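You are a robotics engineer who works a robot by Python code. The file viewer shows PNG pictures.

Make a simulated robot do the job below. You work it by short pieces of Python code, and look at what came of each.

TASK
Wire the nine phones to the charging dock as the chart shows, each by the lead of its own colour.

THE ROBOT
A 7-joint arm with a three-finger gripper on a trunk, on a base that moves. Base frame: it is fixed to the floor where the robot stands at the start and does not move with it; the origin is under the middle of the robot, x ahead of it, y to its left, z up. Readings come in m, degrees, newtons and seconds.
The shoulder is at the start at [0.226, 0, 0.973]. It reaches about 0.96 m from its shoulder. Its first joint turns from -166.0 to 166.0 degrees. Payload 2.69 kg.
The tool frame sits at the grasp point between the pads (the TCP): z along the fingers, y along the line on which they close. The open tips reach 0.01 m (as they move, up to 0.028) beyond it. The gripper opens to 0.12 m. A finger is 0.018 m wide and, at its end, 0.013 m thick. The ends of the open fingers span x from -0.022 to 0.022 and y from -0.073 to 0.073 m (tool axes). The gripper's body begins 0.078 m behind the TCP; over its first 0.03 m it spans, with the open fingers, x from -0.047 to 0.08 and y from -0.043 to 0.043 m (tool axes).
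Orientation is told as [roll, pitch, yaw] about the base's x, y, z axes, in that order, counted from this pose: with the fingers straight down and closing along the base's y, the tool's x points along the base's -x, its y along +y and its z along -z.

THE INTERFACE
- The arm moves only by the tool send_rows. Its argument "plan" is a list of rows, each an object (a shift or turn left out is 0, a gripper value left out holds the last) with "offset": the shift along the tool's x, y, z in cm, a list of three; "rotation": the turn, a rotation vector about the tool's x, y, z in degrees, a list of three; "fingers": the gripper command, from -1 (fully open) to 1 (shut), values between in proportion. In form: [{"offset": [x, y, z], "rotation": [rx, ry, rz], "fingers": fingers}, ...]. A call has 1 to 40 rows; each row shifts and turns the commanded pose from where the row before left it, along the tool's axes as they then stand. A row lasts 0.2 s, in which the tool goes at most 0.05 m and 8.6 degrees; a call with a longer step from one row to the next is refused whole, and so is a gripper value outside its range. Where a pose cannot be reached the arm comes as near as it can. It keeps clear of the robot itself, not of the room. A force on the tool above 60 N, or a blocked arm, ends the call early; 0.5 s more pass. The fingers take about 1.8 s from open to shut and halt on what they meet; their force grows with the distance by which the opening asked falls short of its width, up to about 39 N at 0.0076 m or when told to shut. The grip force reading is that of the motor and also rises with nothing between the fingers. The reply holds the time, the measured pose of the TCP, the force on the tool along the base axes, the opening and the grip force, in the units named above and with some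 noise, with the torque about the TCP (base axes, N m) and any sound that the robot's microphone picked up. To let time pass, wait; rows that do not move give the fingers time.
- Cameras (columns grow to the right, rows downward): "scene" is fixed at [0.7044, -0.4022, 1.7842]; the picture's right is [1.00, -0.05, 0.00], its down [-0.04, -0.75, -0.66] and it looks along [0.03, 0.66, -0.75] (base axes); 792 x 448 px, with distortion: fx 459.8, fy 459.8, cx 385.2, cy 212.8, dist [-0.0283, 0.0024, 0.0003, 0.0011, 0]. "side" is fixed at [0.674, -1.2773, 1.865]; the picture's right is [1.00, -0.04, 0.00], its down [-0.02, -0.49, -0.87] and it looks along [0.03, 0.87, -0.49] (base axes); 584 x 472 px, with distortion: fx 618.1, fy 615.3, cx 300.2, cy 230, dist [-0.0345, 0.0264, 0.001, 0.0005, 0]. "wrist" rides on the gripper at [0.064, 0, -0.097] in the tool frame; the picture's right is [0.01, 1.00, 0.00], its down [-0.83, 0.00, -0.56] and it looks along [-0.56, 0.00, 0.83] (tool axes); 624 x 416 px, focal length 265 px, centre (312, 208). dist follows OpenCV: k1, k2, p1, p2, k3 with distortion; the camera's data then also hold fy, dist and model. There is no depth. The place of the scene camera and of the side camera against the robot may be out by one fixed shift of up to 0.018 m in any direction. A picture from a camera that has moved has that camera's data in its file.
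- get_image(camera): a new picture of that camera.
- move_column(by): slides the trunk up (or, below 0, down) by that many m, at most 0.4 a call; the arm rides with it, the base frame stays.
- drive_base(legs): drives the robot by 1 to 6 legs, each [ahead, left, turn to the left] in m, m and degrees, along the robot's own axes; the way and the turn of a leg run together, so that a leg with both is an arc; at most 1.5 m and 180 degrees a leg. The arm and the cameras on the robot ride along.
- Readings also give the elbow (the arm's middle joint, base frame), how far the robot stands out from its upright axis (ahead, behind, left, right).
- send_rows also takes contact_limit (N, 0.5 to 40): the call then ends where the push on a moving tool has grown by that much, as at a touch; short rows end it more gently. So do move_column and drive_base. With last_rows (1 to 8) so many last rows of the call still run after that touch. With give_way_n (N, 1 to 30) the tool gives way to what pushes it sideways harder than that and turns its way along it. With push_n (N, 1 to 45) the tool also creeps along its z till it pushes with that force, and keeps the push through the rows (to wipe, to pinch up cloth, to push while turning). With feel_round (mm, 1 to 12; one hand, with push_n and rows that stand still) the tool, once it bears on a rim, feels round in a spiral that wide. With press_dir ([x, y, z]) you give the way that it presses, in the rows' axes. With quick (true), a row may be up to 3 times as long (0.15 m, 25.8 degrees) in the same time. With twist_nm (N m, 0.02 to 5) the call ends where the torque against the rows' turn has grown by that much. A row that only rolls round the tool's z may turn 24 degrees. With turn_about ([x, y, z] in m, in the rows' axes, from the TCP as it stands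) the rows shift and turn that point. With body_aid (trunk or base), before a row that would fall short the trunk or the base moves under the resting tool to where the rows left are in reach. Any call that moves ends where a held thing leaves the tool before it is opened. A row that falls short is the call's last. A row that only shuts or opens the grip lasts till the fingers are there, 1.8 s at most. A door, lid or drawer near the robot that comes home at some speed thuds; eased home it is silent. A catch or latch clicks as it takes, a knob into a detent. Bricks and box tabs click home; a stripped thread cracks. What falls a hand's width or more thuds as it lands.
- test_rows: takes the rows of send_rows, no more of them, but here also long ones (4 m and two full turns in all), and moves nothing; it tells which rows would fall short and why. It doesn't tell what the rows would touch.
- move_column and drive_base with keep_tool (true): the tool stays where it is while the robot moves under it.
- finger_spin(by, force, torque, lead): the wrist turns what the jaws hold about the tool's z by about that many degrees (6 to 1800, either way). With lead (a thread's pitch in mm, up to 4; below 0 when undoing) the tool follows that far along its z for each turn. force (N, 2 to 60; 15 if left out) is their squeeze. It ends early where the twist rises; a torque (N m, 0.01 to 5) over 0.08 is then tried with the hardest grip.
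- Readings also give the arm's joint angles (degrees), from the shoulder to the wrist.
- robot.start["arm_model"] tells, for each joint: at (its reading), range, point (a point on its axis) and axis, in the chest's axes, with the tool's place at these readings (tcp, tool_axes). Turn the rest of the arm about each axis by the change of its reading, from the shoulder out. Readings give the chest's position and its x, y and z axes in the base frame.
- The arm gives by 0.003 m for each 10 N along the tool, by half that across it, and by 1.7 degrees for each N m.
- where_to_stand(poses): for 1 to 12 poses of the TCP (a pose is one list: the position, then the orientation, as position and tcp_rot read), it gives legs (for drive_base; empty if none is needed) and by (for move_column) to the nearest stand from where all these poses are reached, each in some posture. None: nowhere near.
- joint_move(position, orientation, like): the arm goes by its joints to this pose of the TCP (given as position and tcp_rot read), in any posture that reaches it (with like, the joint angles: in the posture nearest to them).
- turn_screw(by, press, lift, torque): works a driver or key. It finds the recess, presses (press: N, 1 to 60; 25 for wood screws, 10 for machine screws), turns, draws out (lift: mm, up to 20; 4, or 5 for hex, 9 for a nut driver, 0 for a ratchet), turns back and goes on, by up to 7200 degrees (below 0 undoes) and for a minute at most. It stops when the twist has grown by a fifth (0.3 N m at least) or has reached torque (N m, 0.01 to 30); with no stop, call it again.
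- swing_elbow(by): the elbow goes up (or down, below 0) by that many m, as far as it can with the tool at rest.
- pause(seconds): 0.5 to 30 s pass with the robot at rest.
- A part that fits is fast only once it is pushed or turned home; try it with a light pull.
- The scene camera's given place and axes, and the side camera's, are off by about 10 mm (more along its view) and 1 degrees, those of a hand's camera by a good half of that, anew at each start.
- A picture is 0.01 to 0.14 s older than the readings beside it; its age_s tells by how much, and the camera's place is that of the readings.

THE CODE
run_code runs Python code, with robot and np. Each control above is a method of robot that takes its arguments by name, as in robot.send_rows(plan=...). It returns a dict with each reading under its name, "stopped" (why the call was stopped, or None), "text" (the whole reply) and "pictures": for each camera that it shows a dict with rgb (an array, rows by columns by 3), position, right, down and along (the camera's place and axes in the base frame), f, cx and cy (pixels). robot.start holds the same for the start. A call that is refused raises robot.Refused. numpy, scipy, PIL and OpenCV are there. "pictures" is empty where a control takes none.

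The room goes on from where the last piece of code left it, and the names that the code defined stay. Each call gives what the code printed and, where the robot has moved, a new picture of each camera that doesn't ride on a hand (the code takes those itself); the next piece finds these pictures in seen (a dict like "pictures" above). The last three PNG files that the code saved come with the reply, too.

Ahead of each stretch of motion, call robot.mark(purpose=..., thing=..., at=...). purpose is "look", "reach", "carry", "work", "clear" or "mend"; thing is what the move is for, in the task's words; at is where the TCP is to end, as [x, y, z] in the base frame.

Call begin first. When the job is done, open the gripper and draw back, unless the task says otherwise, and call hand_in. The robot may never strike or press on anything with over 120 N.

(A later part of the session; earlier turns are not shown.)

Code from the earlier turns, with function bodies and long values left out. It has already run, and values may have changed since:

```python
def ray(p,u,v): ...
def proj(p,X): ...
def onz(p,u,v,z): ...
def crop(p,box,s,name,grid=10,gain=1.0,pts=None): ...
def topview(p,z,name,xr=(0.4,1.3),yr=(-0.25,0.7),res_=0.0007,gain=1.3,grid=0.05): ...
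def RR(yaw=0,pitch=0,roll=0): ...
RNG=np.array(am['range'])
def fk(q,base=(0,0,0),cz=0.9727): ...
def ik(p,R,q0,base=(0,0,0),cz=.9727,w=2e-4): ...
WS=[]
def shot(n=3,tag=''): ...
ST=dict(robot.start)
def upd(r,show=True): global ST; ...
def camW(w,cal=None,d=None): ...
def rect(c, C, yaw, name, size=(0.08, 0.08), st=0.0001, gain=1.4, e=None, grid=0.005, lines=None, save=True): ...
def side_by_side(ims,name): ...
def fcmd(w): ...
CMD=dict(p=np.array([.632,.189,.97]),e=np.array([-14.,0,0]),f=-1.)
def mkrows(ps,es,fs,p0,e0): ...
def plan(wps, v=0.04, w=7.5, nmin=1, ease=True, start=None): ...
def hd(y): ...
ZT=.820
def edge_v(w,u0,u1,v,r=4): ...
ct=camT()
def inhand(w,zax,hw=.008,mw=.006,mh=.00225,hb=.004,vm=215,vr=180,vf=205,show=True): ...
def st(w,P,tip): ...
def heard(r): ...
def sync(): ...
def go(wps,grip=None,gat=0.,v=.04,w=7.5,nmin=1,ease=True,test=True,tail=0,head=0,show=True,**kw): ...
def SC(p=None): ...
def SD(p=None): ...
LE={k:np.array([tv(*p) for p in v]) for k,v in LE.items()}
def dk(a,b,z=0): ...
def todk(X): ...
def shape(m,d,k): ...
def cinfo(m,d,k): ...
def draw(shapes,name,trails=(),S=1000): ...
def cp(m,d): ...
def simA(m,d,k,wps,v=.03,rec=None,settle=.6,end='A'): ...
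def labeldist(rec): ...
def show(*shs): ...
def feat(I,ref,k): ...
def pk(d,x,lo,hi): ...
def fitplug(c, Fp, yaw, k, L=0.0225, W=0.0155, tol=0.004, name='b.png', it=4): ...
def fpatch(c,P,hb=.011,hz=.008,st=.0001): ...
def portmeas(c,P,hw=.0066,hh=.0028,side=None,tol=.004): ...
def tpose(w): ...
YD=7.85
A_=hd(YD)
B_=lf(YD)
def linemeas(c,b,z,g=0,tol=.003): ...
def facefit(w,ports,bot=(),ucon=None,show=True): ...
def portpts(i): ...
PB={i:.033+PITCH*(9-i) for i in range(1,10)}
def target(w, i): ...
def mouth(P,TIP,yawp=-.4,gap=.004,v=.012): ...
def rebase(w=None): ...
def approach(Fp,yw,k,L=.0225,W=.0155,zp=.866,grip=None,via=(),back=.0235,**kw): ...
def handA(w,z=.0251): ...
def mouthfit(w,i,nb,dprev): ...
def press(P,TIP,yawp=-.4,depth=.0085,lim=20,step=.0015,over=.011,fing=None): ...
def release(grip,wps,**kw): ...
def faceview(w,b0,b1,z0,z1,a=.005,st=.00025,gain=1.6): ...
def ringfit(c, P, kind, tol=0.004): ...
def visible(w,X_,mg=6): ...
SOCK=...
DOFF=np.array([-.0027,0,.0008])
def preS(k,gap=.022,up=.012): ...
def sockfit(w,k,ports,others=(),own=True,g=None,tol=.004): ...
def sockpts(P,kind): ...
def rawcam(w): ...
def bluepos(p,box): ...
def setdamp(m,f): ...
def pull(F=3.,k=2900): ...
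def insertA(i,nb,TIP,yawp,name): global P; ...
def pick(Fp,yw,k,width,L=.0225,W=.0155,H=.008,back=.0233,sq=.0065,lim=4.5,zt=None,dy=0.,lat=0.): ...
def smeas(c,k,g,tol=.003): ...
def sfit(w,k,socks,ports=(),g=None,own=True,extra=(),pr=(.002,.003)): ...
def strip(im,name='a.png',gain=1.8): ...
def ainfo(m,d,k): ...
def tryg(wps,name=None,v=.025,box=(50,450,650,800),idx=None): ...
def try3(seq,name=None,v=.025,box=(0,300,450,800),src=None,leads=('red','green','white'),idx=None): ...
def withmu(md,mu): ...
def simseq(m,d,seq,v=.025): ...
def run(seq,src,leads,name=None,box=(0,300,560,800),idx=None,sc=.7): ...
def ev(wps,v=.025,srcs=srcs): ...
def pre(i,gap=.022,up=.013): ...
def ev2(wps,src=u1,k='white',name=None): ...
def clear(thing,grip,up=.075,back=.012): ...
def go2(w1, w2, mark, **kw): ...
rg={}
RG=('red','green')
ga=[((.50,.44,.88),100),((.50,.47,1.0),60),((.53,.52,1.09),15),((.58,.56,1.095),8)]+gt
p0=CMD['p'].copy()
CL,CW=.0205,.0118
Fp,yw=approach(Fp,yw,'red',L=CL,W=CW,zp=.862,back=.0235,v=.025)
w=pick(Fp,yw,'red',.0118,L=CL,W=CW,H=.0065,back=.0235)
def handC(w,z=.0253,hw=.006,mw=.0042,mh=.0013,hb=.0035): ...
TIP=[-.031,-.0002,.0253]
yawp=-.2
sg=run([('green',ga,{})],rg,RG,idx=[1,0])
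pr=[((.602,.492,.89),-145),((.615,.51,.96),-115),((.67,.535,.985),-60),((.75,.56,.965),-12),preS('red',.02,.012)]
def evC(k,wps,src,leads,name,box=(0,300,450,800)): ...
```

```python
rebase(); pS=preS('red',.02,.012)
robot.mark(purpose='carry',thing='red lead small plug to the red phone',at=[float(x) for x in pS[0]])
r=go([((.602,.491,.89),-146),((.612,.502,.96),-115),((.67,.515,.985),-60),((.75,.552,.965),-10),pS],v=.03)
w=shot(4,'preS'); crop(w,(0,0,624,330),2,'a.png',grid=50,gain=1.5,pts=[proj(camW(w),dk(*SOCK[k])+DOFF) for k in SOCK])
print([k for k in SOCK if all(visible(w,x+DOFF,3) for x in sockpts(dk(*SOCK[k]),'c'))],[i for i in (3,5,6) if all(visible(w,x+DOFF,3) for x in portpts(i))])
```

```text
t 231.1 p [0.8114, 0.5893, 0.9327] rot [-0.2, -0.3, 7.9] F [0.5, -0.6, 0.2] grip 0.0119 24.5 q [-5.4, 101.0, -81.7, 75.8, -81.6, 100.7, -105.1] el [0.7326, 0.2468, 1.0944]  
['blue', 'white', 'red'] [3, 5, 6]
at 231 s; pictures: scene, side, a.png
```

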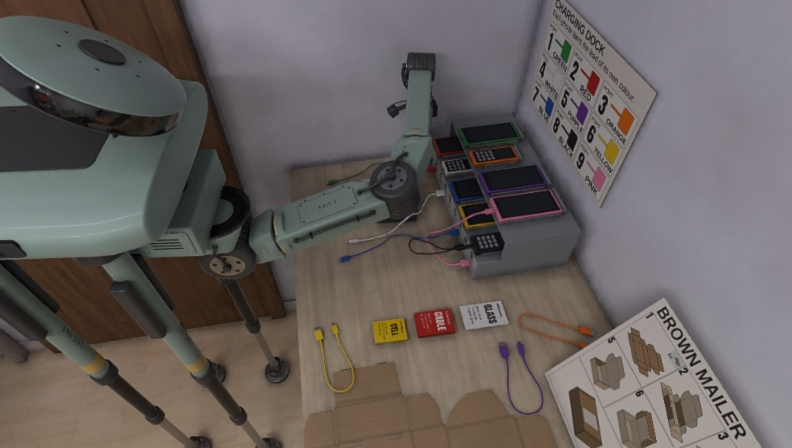

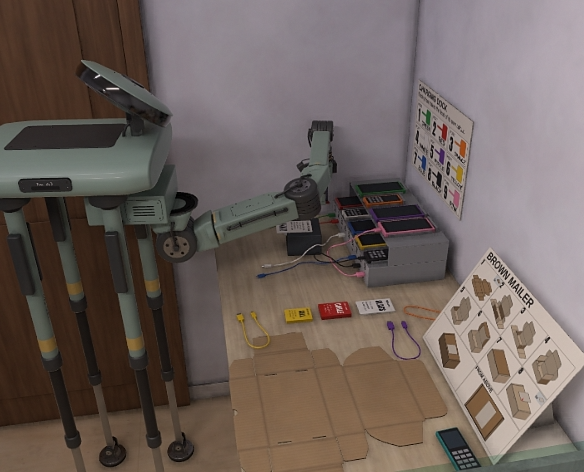

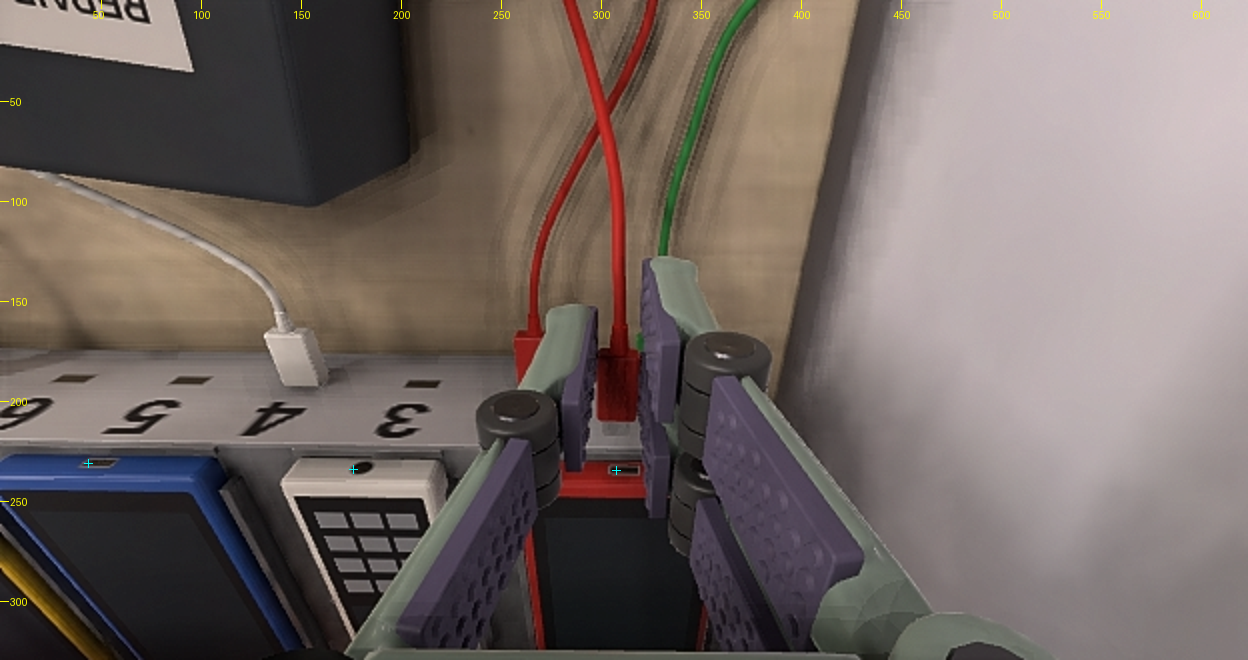

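```python
P=sfit(w,'red',['blue','white'],ports=[3,5],g=DOFF+B_*.0028); print(st(w,P,TIP))
def mouthS(k,socks,ports=()):
    global P
    w=mouth(P,TIP,yawp,gap=.004); Pold=P.copy(); P=sfit(w,k,socks,ports,g=Pold-dk(*SOCK[k])); print(P-Pold,st(w,P,TIP))
    crop(w,(278,160,340,255),8,'a.png',gain=2.,pts=[proj(camW(w),x) for x in sockpts(dk(*SOCK[k]),'round' if k in('white','orange') else 'c')]); return w
w=mouthS('red',['white'],[3])
```

```text
blue [ 49.1 231. ] (np.float64(0.0088), np.float64(0.003))
white [180.4 233.5] 46.600403
red [311.6 234.7] (np.float64(0.0094), np.float64(0.0026))
d [ 0.0026 -0.0025  0.0001 -0.0017 -0.0002 -0.0008] res [-0.8  0.6 -0.7 -0.1  0.6 -0.6  0.4  0.4  0.4 -0.1] sock [0.0036 0.4024] 0.0750435951862155
(array([-23.95,  -2.61,  11.53]), array([ 7.97, -0.36, -0.19]))
t 232.2 p [0.8334, 0.5956, 0.9226] rot [0.1, 0.2, 7.9] F [-0.4, 0.6, -0.4] grip 0.0119 24.4 q [-7.4, 100.1, -82.9, 70.2, -82.6, 100.1, -108.9] el [0.7316, 0.2562, 1.0879]  
tip-port (array([-1.8 ,  0.61,  0.64]), array([ 7.99,  0.06, -0.09]))
white [158.4 217.7] 53.05799
red [309.1 219. ] (np.float64(0.0126), np.float64(0.0029))
d [ 0.0036 -0.0037 -0.0014  0.0015  0.0016 -0.0008] res [ 0.5 -0.9  0.1  1.  -0.4  0.2] sock [0.0036 0.4026] 0.07494904947999126
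[-0.0009  0.0012  0.0014] (array([-1.07, -0.67, -0.81]), array([ 7.99,  0.06, -0.09]))
at 232 s; pictures: scene, side, a.png
```

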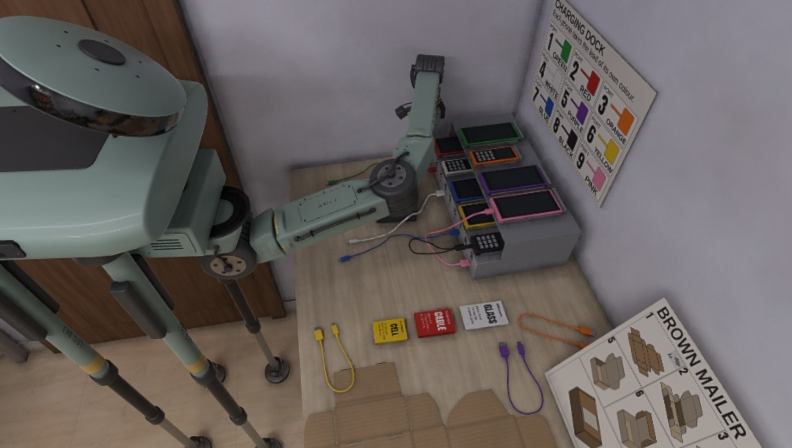

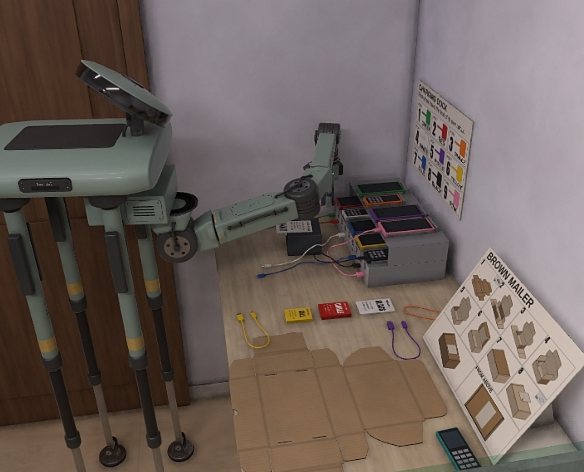

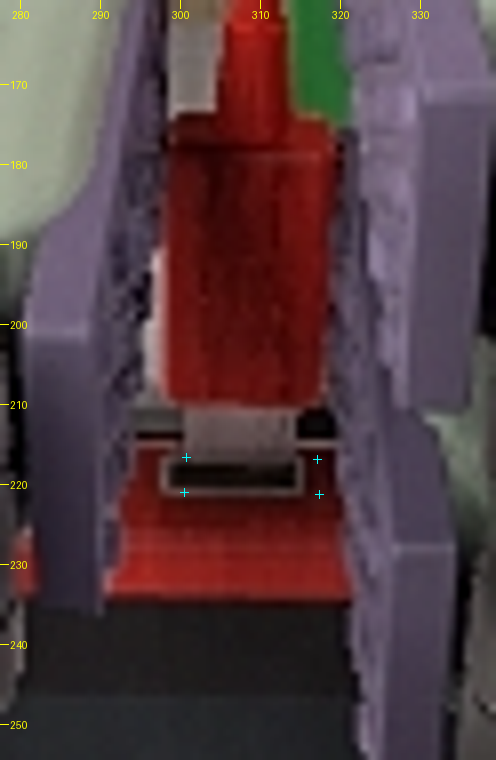

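```python
def sfit2(w,k,uv,socks,ports=(),g=None):
    Pn=sfit(w,k,socks,ports,g=g,own=False,extra=[(dk(*SOCK[k]),np.array(uv),.2)]); return Pn
Pa=P-np.array([-0.0009,0.0012,0.0014])
P=sfit2(w,'red',(306.5,218.7),['white'],[3],g=Pa-dk(*SOCK['red'])); print(P-Pa,st(w,P,TIP))
```

```text
white [158.3 217.8] 53.052372
d [ 0.0018 -0.0023  0.0008 -0.0007  0.0005 -0.0006] res [ 0.1  0.1 -0.4 -0.3  0.5  0.1] sock [0.0036 0.4025] 0.07499999999999996
[ 0.0008 -0.0002 -0.0008] (array([-2.58,  0.93,  1.42]), array([ 7.99,  0.06, -0.09]))
at 232 s; pictures: none, as the robot has not moved
```

```python
SOCK['red']=(.0036,.4022,.075)
P=sfit2(w,'red',(306.5,218.7),['white','blue'],[3,5],g=Pa-dk(*SOCK['red'])); print(P-Pa,st(w,P,TIP))
crop(w,(0,130,340,280),4,'a.png',gain=1.6,pts=[proj(camW(w),dk(*SOCK[k])) for k in SOCK]+[proj(camW(w),dk(0,PB[i],.0267)) for i in (3,5,6)])
```

```text
white [158.3 217.8] 53.056484
blue [  9.9 215. ] (np.float64(0.0087), np.float64(0.0029))
d [ 0.002  -0.0025  0.0006  0.0002  0.0005 -0.0024] res [-0.2 -0.   0.1  0.2  0.1 -0.6  0.8  0.5 -0.4  0.1] sock [0.0036 0.4022] 0.07499999999999996
[ 0.0006 -0.0002 -0.0006] (array([-2.4 ,  0.96,  1.19]), array([ 7.99,  0.06, -0.09]))
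at 232 s; pictures: a.png
```

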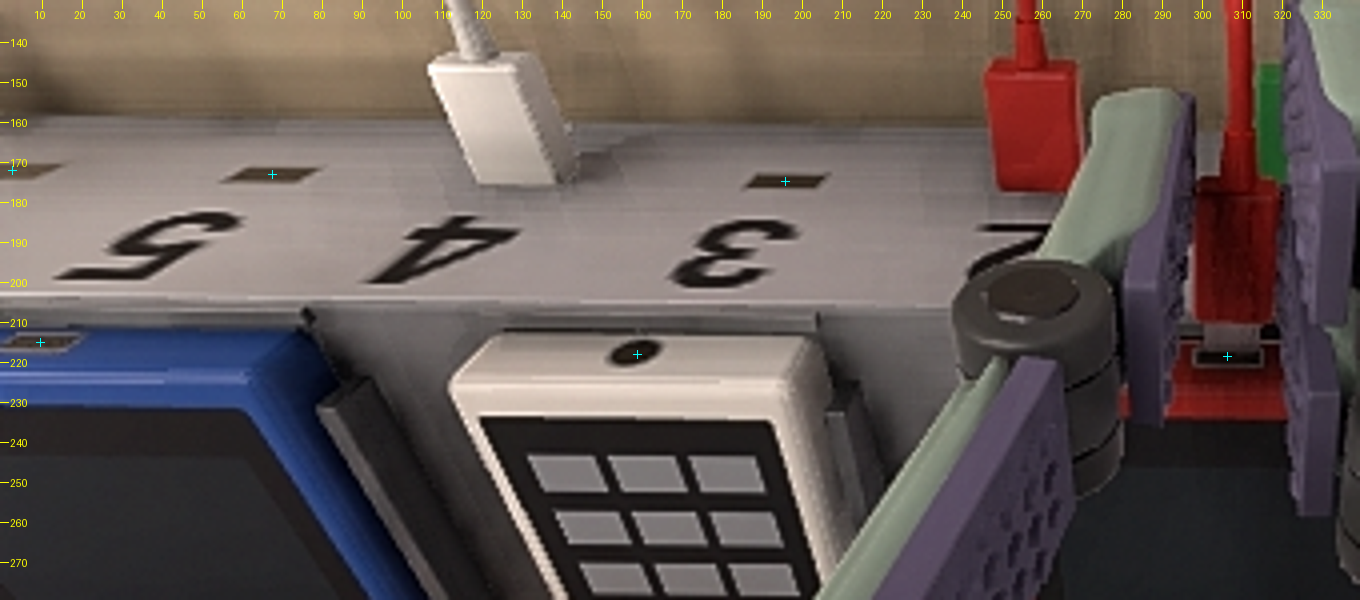

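```python
def pull(F=3.,k=2900):
    for it in range(3):
        f=np.array(ST.get('mean force') or ST['ft_force']) if it else np.array(ST['ft_force']); d=(F-f@A_)/k
        if it and f@A_>1.8: break
        r=go([(CMD['p']-A_*(d if it==0 else min(d,.0012)),None)],v=max(.0007,d/5),ease=False,test=False,tail=2)
    w=shot(2,'pull'); print('pull',round(np.array(ST.get('mean force') or ST['ft_force'])@A_,1)); return r
def seatC(k,depth=.0068):
    robot.mark(purpose='work',thing='press %s plug into the %s phone'%(k,k),at=[float(x) for x in P-A_*.023+[0,0,.025]])
    im=[WS[-1]]; r=press(P,TIP,yawp,depth=depth,lim=17); im.append(WS[-1])
    if heard(r): pull(); print(st(WS[-1],P,TIP)); im.append(WS[-1])
    strip(im); return r
P=P+[0,0,.0002]; r=seatC('red')
```

```text
t 235.2 p [0.8412, 0.5963, 0.9223] rot [0.3, 0.7, 8.4] F [-4.3, -1.9, 2.3] grip 0.0119 24.3 q [-8.0, 100.0, -83.0, 67.6, -82.6, 100.2, -111.4] el [0.7325, 0.2609, 1.087] STOP stopped in row 13: the force on the tool changed by as much as was asked; the commanded pose now lies on the row's line, as far along as the tool got
['heard: snap'] [-0.03, 0.03, 0.02]
tip-port (array([5.95, 0.64, 2.5 ]), array([8.41, 0.72, 0.16]))
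t 236.5 p [0.8426, 0.5955, 0.9209] rot [0.4, -0.2, 8.2] F [2.3, 3.9, 2.9] grip 0.0119 25.1 q [-7.3, 100.1, -83.0, 69.1, -83.0, 99.6, -110.4] el [0.7331, 0.257, 1.0898]  
pull 3.0
(array([ 5.65, -0.47,  1.84]), array([ 8.32, -0.21,  0.31]))
at 237 s; pictures: scene, side, a.png
```

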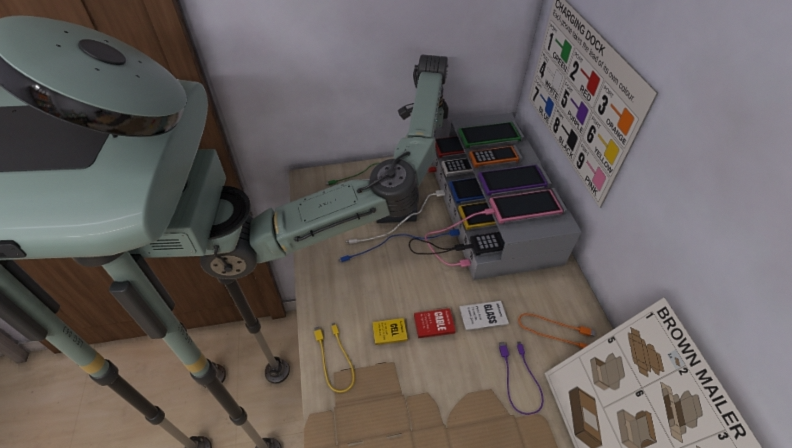

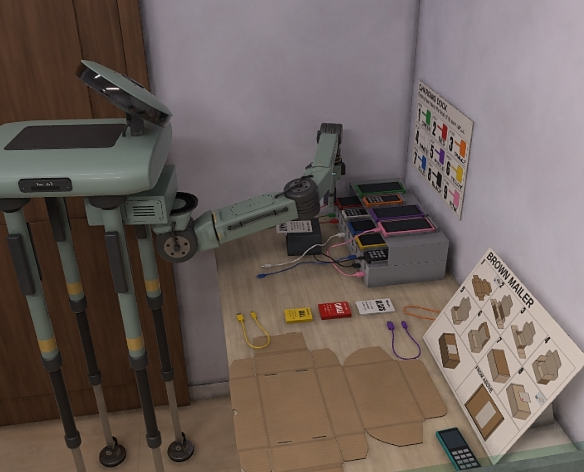

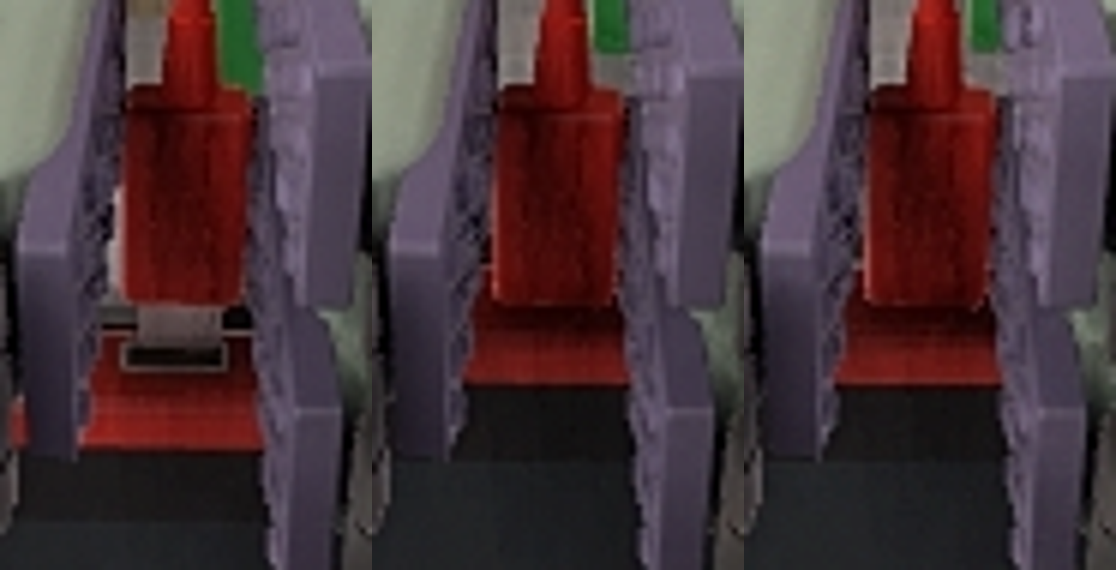

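```python
for j in (58,59):
    c=camW(WS[j]); print(j,[ (np.round(onz(c,*uv,ZT),3),np.round(todk(onz(c,*uv,ZT)),3)) for uv in ([(90,280),(190,281)] if j==58 else [(80,275),(180,276)])])
c=camW(WS[59]); a=rect(c,[1.10,.04,ZT+.004],0,'',size=(.26,.2),st=.0004,gain=1.4,grid=.02,save=False)
c2=camW(WS[58]); b=rect(c2,[1.10,.04,ZT+.004],0,'',size=(.26,.2),st=.0004,gain=1.4,grid=.02,save=False)
side_by_side([a,b],'a.png')
sc=SC(); sd=SD()
crop(sc,(500,250,792,448),4,'b.png',grid=20,gain=1.3); crop(sd,(400,230,584,400),6,'c.png',grid=20,gain=1.3)
print(LE['orange'])
```

```text
58 [(array([ 1.222, -0.011,  0.82 ]), array([ 0.27 , -0.248])), (array([1.202, 0.141, 0.82 ]), array([ 0.271, -0.095]))]
59 [(array([ 1.223, -0.006,  0.82 ]), array([ 0.272, -0.243])), (array([1.203, 0.139, 0.82 ]), array([ 0.272, -0.097]))]
[[1.137 0.052]
 [1.1   0.068]
 [1.06  0.088]
 [1.03  0.099]
 [1.012 0.096]
 [1.004 0.08 ]
 [1.012 0.064]
 [1.035 0.05 ]
 [1.07  0.037]
 [1.1   0.027]
 [1.122 0.018]]
at 237 s; pictures: a.png, b.png, c.png
```

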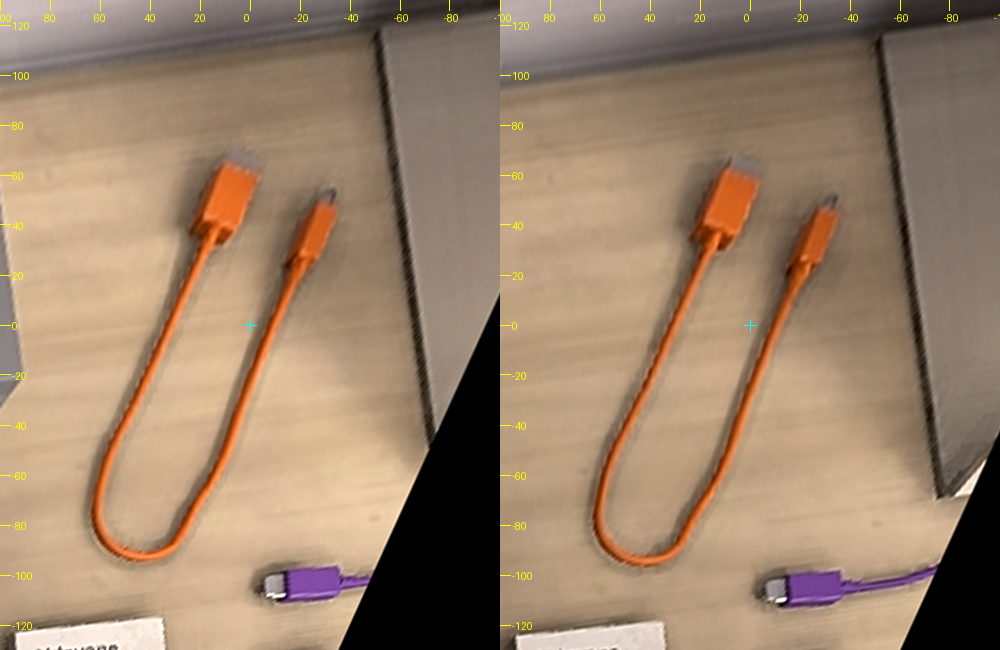

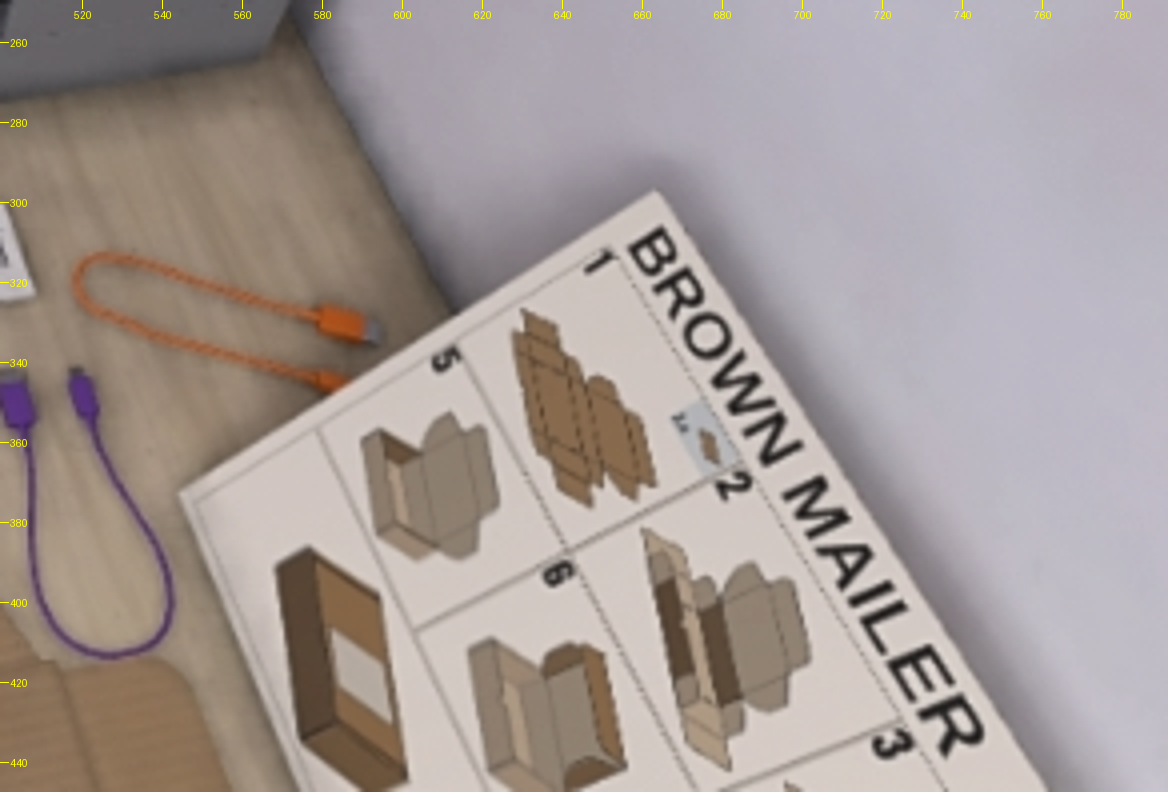

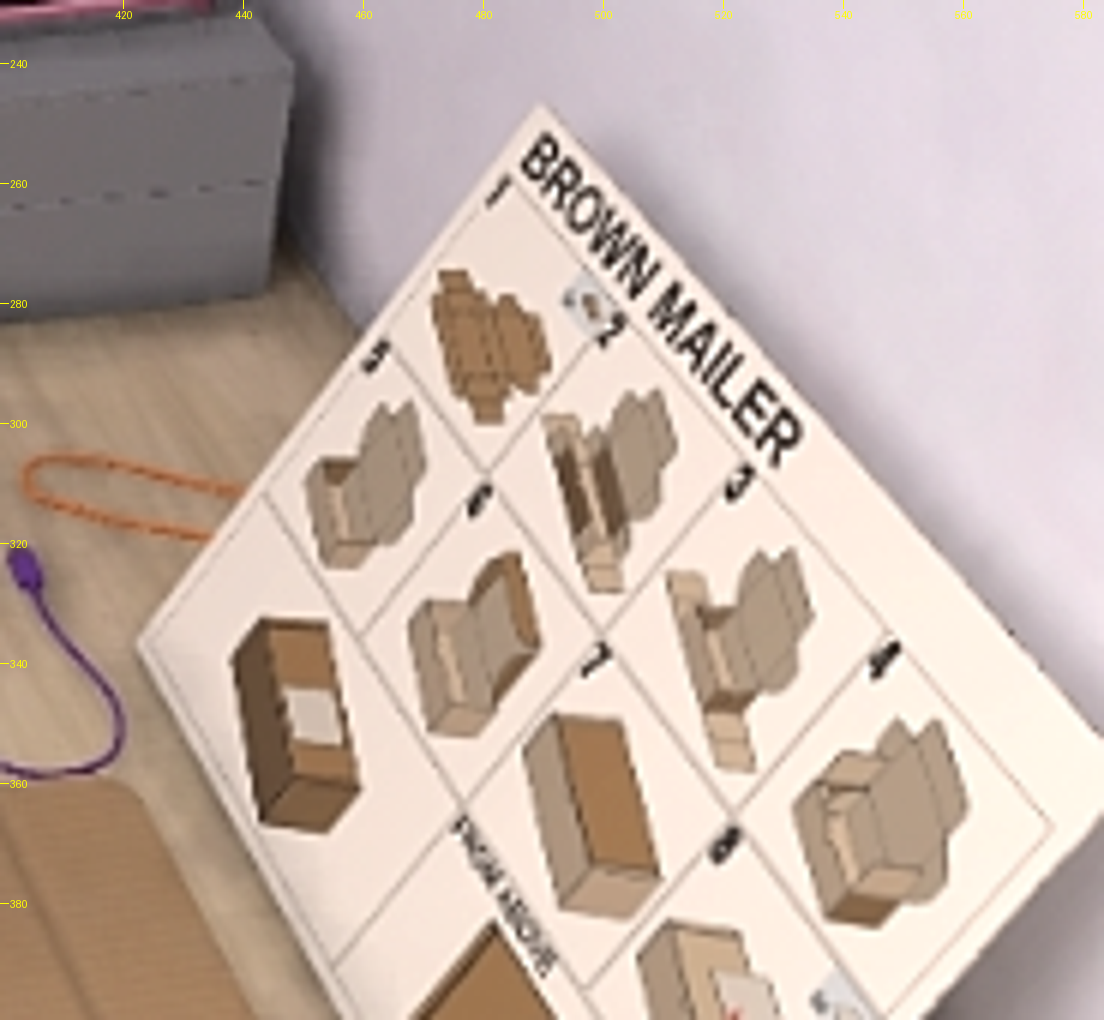

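```python
q=np.array(ST['joint angles']); p_,R_,J=fk(q,(0.1586,0.1743,0.3),ST['chest position'][2]); print(p_,np.round(J,3),ST['chest position'],ST['trunk travel left (down, up)'])
for base in [(.2,0,0),(.2,.04,0),(.21,.0,4),(.22,-.02,5),(.2,.06,-3)]:
    qq,e,el=ik(np.array([1.134,.056,.848]),RR(-22),q,base,1.03); print(base,np.round(qq),round(e,4),np.round(el,2), 'edge dist',round(-.435-todk(np.array(base[:2]))[0],3))
print(robot.where_to_stand(poses=[[1.134,.056,.848,0,0,-22],[1.13,.06,.93,0,0,-22]])['text'])
print(robot.start['text'][:1500])
```

```text
[0.8392 0.5974 0.9209] [[0.385 0.175 1.122]
 [0.385 0.175 1.022]
 [0.49  0.19  1.041]
 [0.731 0.257 1.089]
 [0.788 0.36  1.114]
 [0.839 0.596 1.156]
 [0.839 0.596 1.086]] [0.2864, 0.1756, 1.0219] [-0.6, 0.013]
(0.2, 0, 0) [  11.   94.  -89.   31.  -89.   94. -138.] 0.0 [ 0.79 -0.04  1.06] edge dist 0.306
(0.2, 0.04, 0) [  15.   94.  -89.   33.  -89.   94. -140.] 0.0 [ 0.78 -0.02  1.06] edge dist 0.3
(0.21, 0.0, 4) [  20.   94.  -88.   39.  -89.   94. -135.] 0.0 [ 0.79 -0.05  1.06] edge dist 0.296
(0.22, -0.02, 5) [  23.   94.  -88.   44.  -89.   94. -131.] 0.0 [ 0.8  -0.08  1.06] edge dist 0.289
(0.2, 0.06, -3) [  13.   94.  -89.   33.  -89.   94. -141.] 0.0 [ 0.78 -0.02  1.06] edge dist 0.298
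legs: [[0.225, -0.225, 0.0]]
by: 0.0
clock: 0.0
position: [0.4088, 0.3099, 1.1154]
tcp_rot: [0.1, 0.0, 0.0]
ft_force: [-0.9, 0.5, 0.2]
wrist_torque: [0.01, 0.01, 0.03]
grip_width: 0.1201
grasp_force: 0.1
joint angles: [3.6, 121.9, -53.7, 99.1, -48.7, 114.3, -64.5]
elbow: [0.5215, 0.011, 1.1811]
trunk travel left (down, up): [-0.55, 0.063]
robot x, y, heading: [-0.0002, -0.001, -0.1]
stands out: [0.598, 0.306, 0.391, 0.306]
chest position: [0.1259, 0.0001, 0.9727]
chest axes: [[1.0, 0.0, 0.0], [0.0, 1.0, 0.0], [0.0, 0.0, 1.0]]
at 237 s; pictures: scene, side
```

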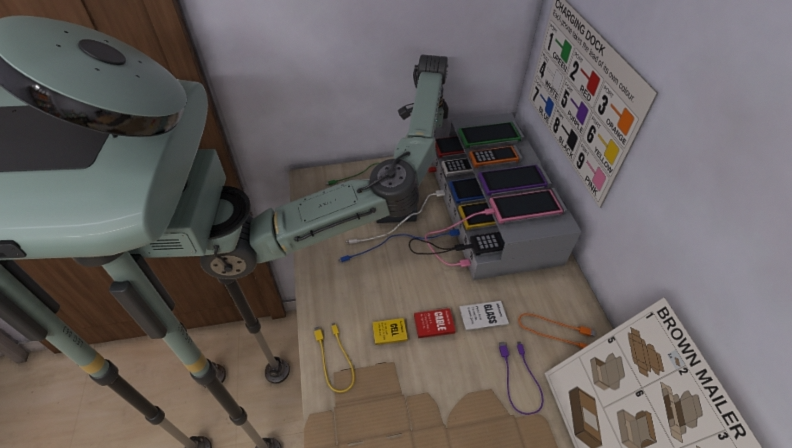

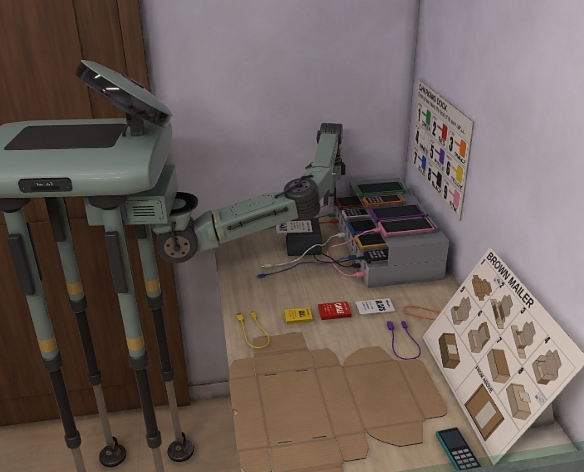

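```python
def treach(wps,v=.045):
    ps,es=plan(wps,v,w=8.4,ease=False); rows=mkrows(ps,es,[None]*len(ps),CMD['p'],CMD['e']); return len(rows),robot.test_rows(plan=rows[:40])['text']
for d_ in (.68,.70,.71,.72,.73):
    print(d_,treach([((.83,.5,1.0),8),((.9,.176,.95),-22),((.385+d_,.176,.85),-22)]))
crop(WS[0],(0,0,624,330),2,'a.png',grid=50,gain=1.5)
crop(SD(),(0,200,300,472),4,'b.png',gain=1.5,grid=20)
```

```text
0.68 (15, 'every row is in reach')
0.7 (16, 'every row is in reach')
0.71 (16, 'every row is in reach')
0.72 (16, 'every row is in reach')
0.73 (16, 'would fall short: row 16 (row 16: the arm is stretched; short by 0.009 m and 0.0 degrees; no clear posture reaches the last pose from here; it does with the base 0.1 m ahead and 0.0 to the left; it does with the tool turned by [12.0, -28.0, 0.0] degrees about the base axes; with body_aid the robot looks for a place from which the rows are in reach)')
at 237 s; pictures: scene, side, a.png, b.png
```

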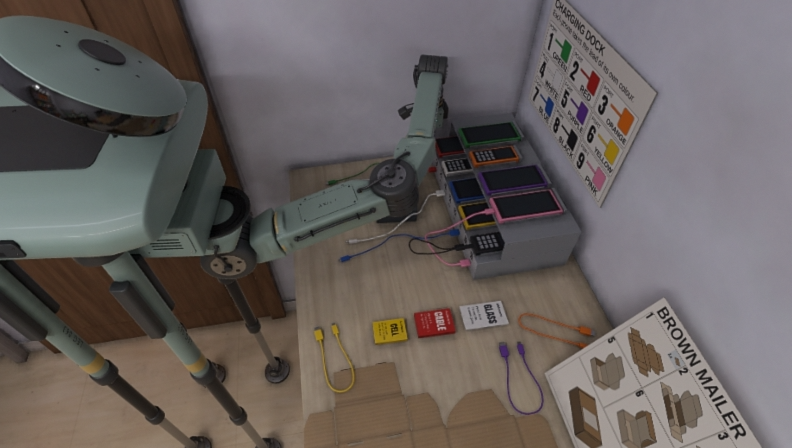

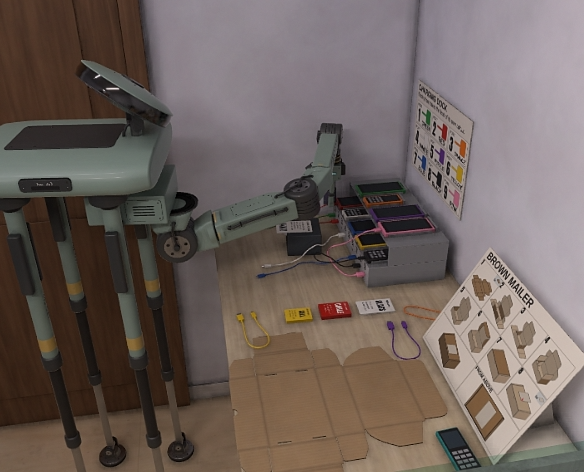

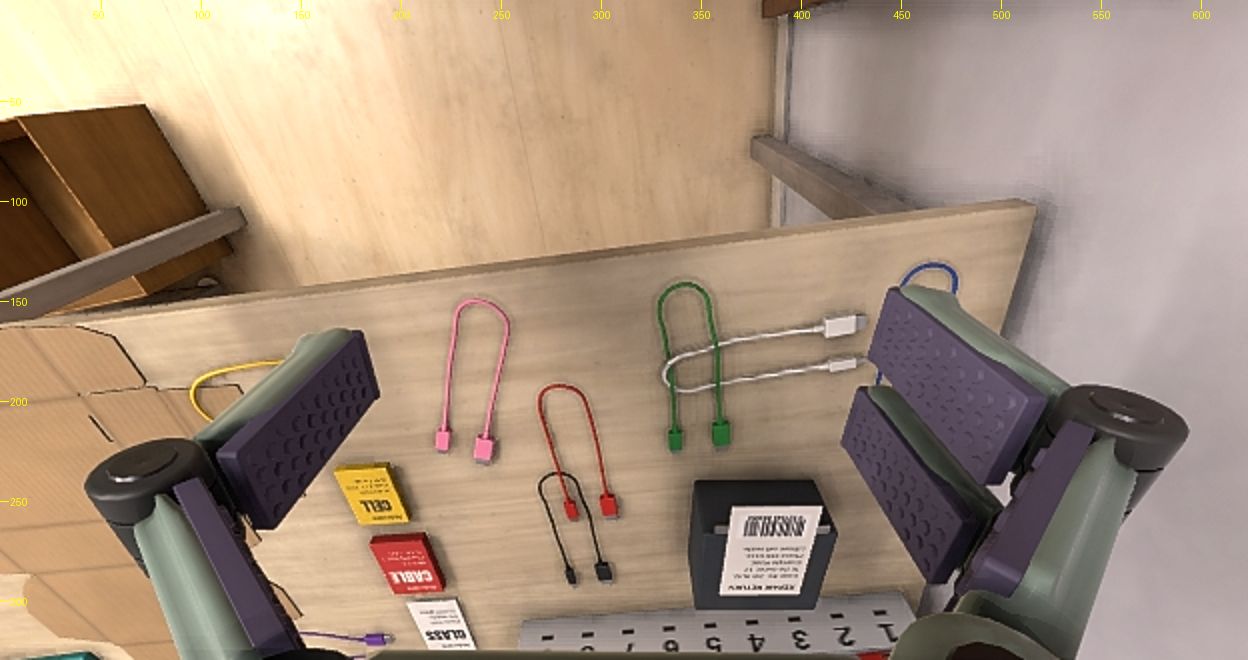

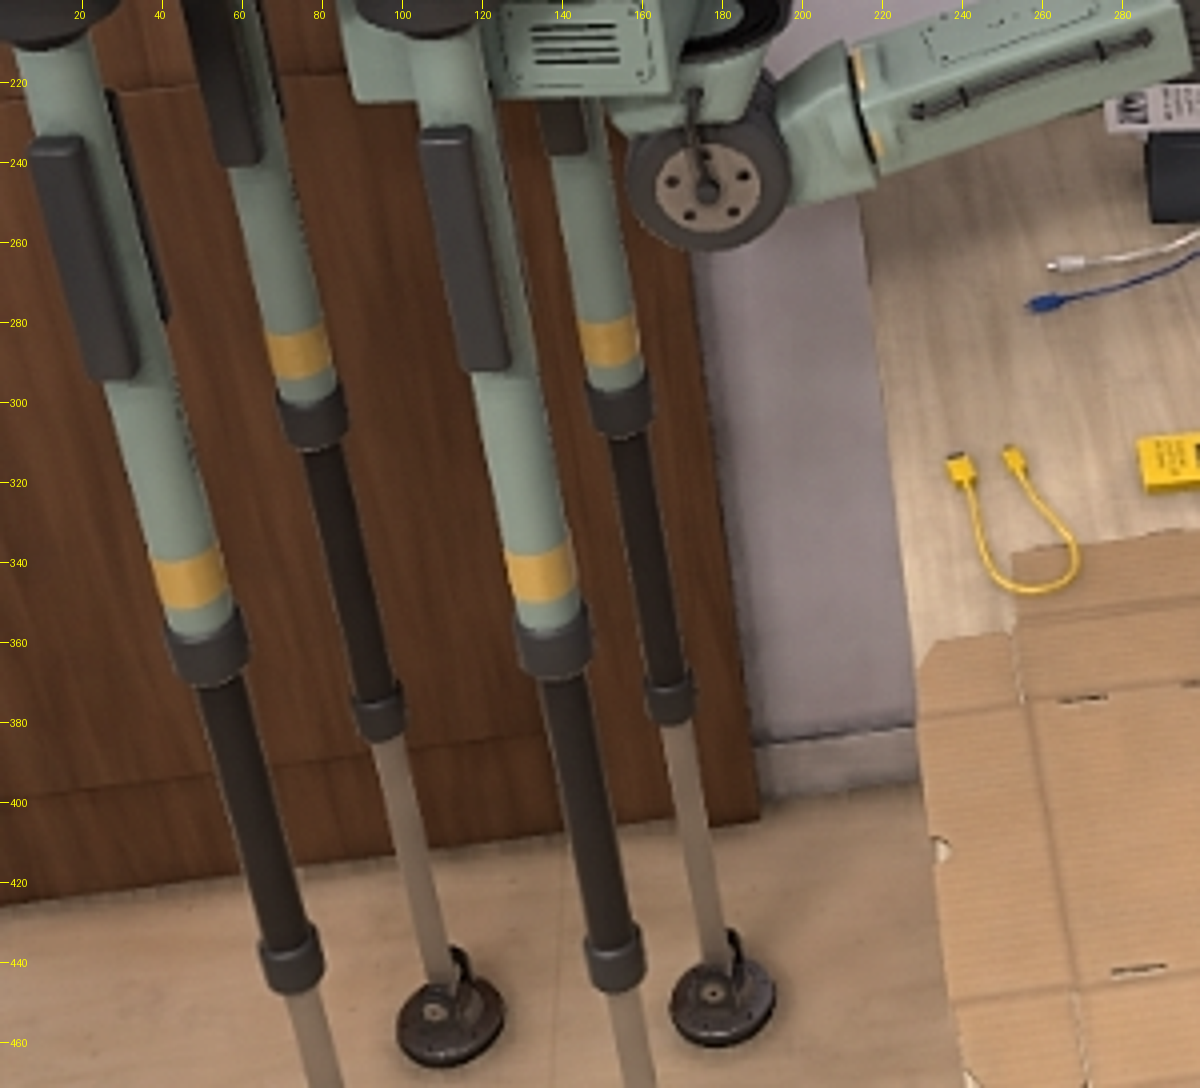

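```python
print(RNG)
p0=CMD['p'].copy()
robot.mark(purpose='clear',thing='red lead',at=[float(x) for x in p0+[-.015,-.025,.105]])
r=go([(p0+[0,0,.02]-A_*.001,None),(p0+[0,0,.065]-A_*.012-B_*.003,None),(p0+[-.015,-.03,.105],5)],grip=fcmd(.026),head=1)
def drive(x,y,h,**kw):
    bx,by,bh=ST['robot x, y, heading']; dx,dy=x-bx,y-by; mid=np.radians((bh+h)/2); dh=np.radians(h-bh); k=1 if abs(dh)<1e-6 else (dh/2)/np.sin(dh/2)
    leg=[float(k*(np.cos(mid)*dx+np.sin(mid)*dy)),float(k*(-np.sin(mid)*dx+np.cos(mid)*dy)),float(h-bh)]
    r=upd(robot.drive_base(legs=[leg],**kw)); print(leg,r['robot x, y, heading'],heard(r)); sync(); return r
robot.mark(purpose='reach',thing='orange lead big plug',at=[1.134,.056,.848])
r=drive(.199,0.,3.5)
print('edge',-.435-todk(np.array(ST['robot x, y, heading'][:2]))[0],ST['chest position'],ST['trunk travel left (down, up)'])
```

```text
[[-164.  164.]
 [ -66.  124.]
 [-147.  147.]
 [   2.  147.]
 [-164.  164.]
 [-115.  115.]
 [-172.  172.]]
t 239.0 p [0.8267, 0.5666, 1.0245] rot [0.1, 0.0, 5.1] F [0.1, 0.4, -0.1] grip 0.0258 0.0 q [-4.9, 108.2, -77.5, 68.8, -76.8, 107.8, -107.2] el [0.7224, 0.2392, 1.1433]  
t 241.3 p [0.8415, 0.4251, 1.0254] rot [0.0, 0.0, 8.3] F [0.4, 0.6, 0.3] grip 0.0258 0.1 q [-5.0, 108.2, -77.5, 68.7, -76.8, 107.8, -107.3] el [0.7572, 0.0957, 1.1413]  
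[0.03469998041873158, -0.17566973330740684, 3.2] [0.1983, 0.0005, 3.2] []
edge 0.30748694264369997 [0.3235, 0.0064, 1.0232] [-0.6, 0.013]
at 241 s; pictures: scene, side
```

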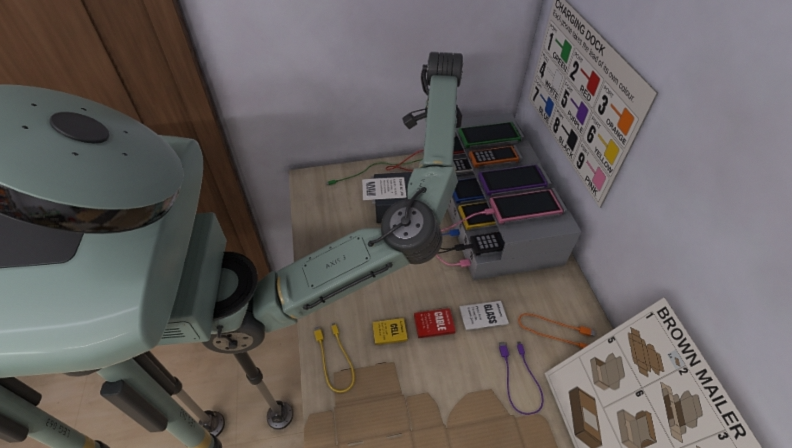

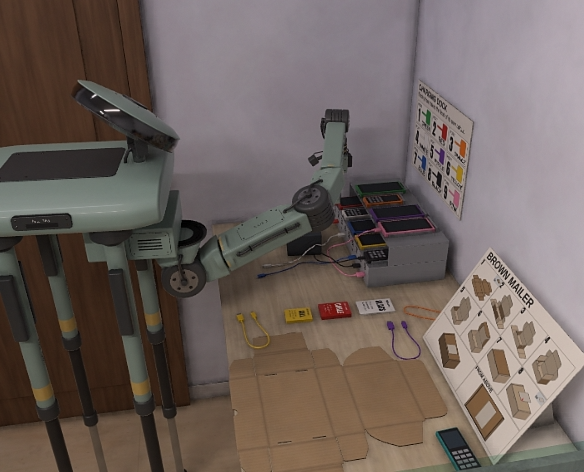

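```python
CMD['e']=np.array([CMD['e'][0],0,0.]) if False else CMD['e']
r=go([((.925,.21,1.03),-5),((1.055,.09,.965),-18),((1.12,.062,.905),-22)])
if r:
    w=shot(4,'h'); crop(w,(0,0,624,330),2,'a.png',grid=50,gain=1.5)
    Fp,yw=fitplug(camW(w),[1.156,.047,ZT+.008],-22,'orange',tol=.006); print(ST['stands out'])
```

```text
t 244.7 p [1.118, 0.0598, 0.9065] rot [0.0, 0.0, -22.0] F [-0.7, 0.1, -0.2] grip 0.0258 0.1 q [17.8, 99.3, -86.9, 36.4, -86.9, 99.4, -135.5] el [0.7738, -0.0414, 1.0843]  
front [1.1596 0.0432 0.828 ] yaw -22.0 W 0.0177 L 0.0263 scatter 0.00009
[0.971, 0.306, 0.306, 0.306]
at 245 s; pictures: scene, side, a.png, b.png
```

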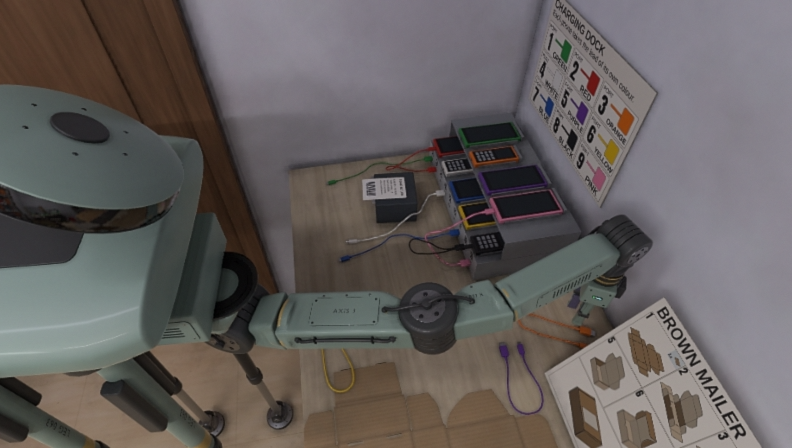

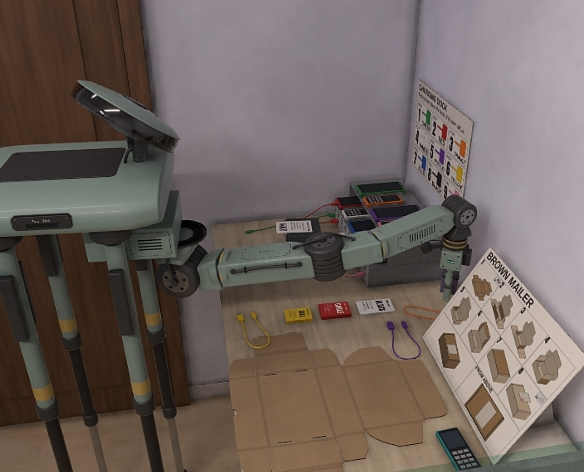

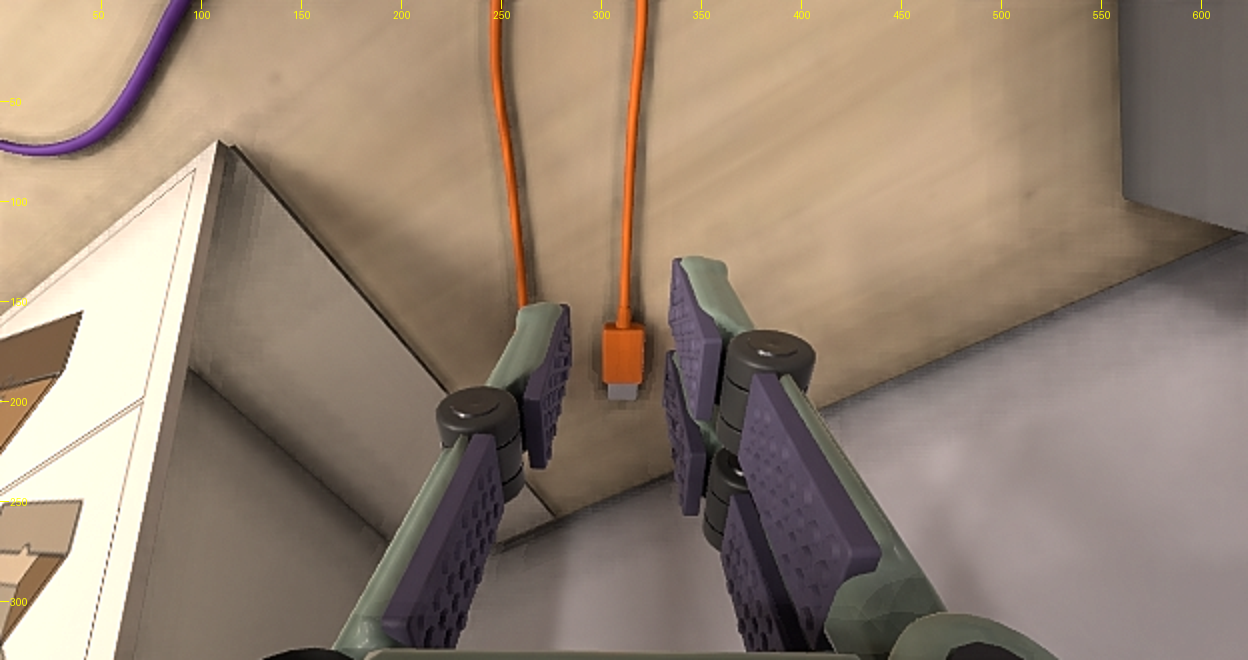

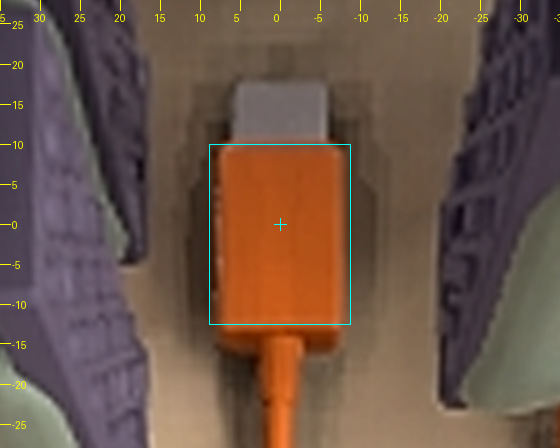

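```python
c=camW(w)
for uv in [(110,70),(115,73),(222,193),(278,258),(420,203),(600,123)]: print(uv,todk(onz(c,*uv,ZT+.001)))
sc=SC(); sd=SD()
def raytri(c1,uv1,c2,uv2):
    o1,d1=ray(c1,*uv1); o2,d2=ray(c2,*uv2); t=np.linalg.lstsq(np.c_[d1,-d2],o2-o1,rcond=None)[0]; return (o1+d1*t[0]+o2+d2*t[1])/2
X=raytri(sc,(663,296.5),sd,(489.5,246.5)); print('top corner',X,todk(X))
X=raytri(sc,(544,372.5),sd,(422,337)); print('low corner',X,todk(X))
g=Fp-hd(yw)*.0235; print(todk(g),treach([(np.r_[g[:2],.863],yw),(np.r_[g[:2],.845],yw)],v=.02))
```

```text
(110, 70) [ 0.079  -0.2565]
(115, 73) [ 0.0817 -0.2551]
(222, 193) [ 0.1851 -0.2533]
(278, 258) [ 0.2707 -0.2534]
(420, 203) [ 0.2746 -0.1119]
(600, 123) [0.2696 0.0196]
top corner [ 1.1757 -0.0181  1.0813] [ 0.2232 -0.2487]
low corner [ 1.0283 -0.0405  0.8248] [ 0.0741 -0.2508]
[ 0.1952 -0.1742] (4, 'every row is in reach')
at 245 s; pictures: scene, side
```

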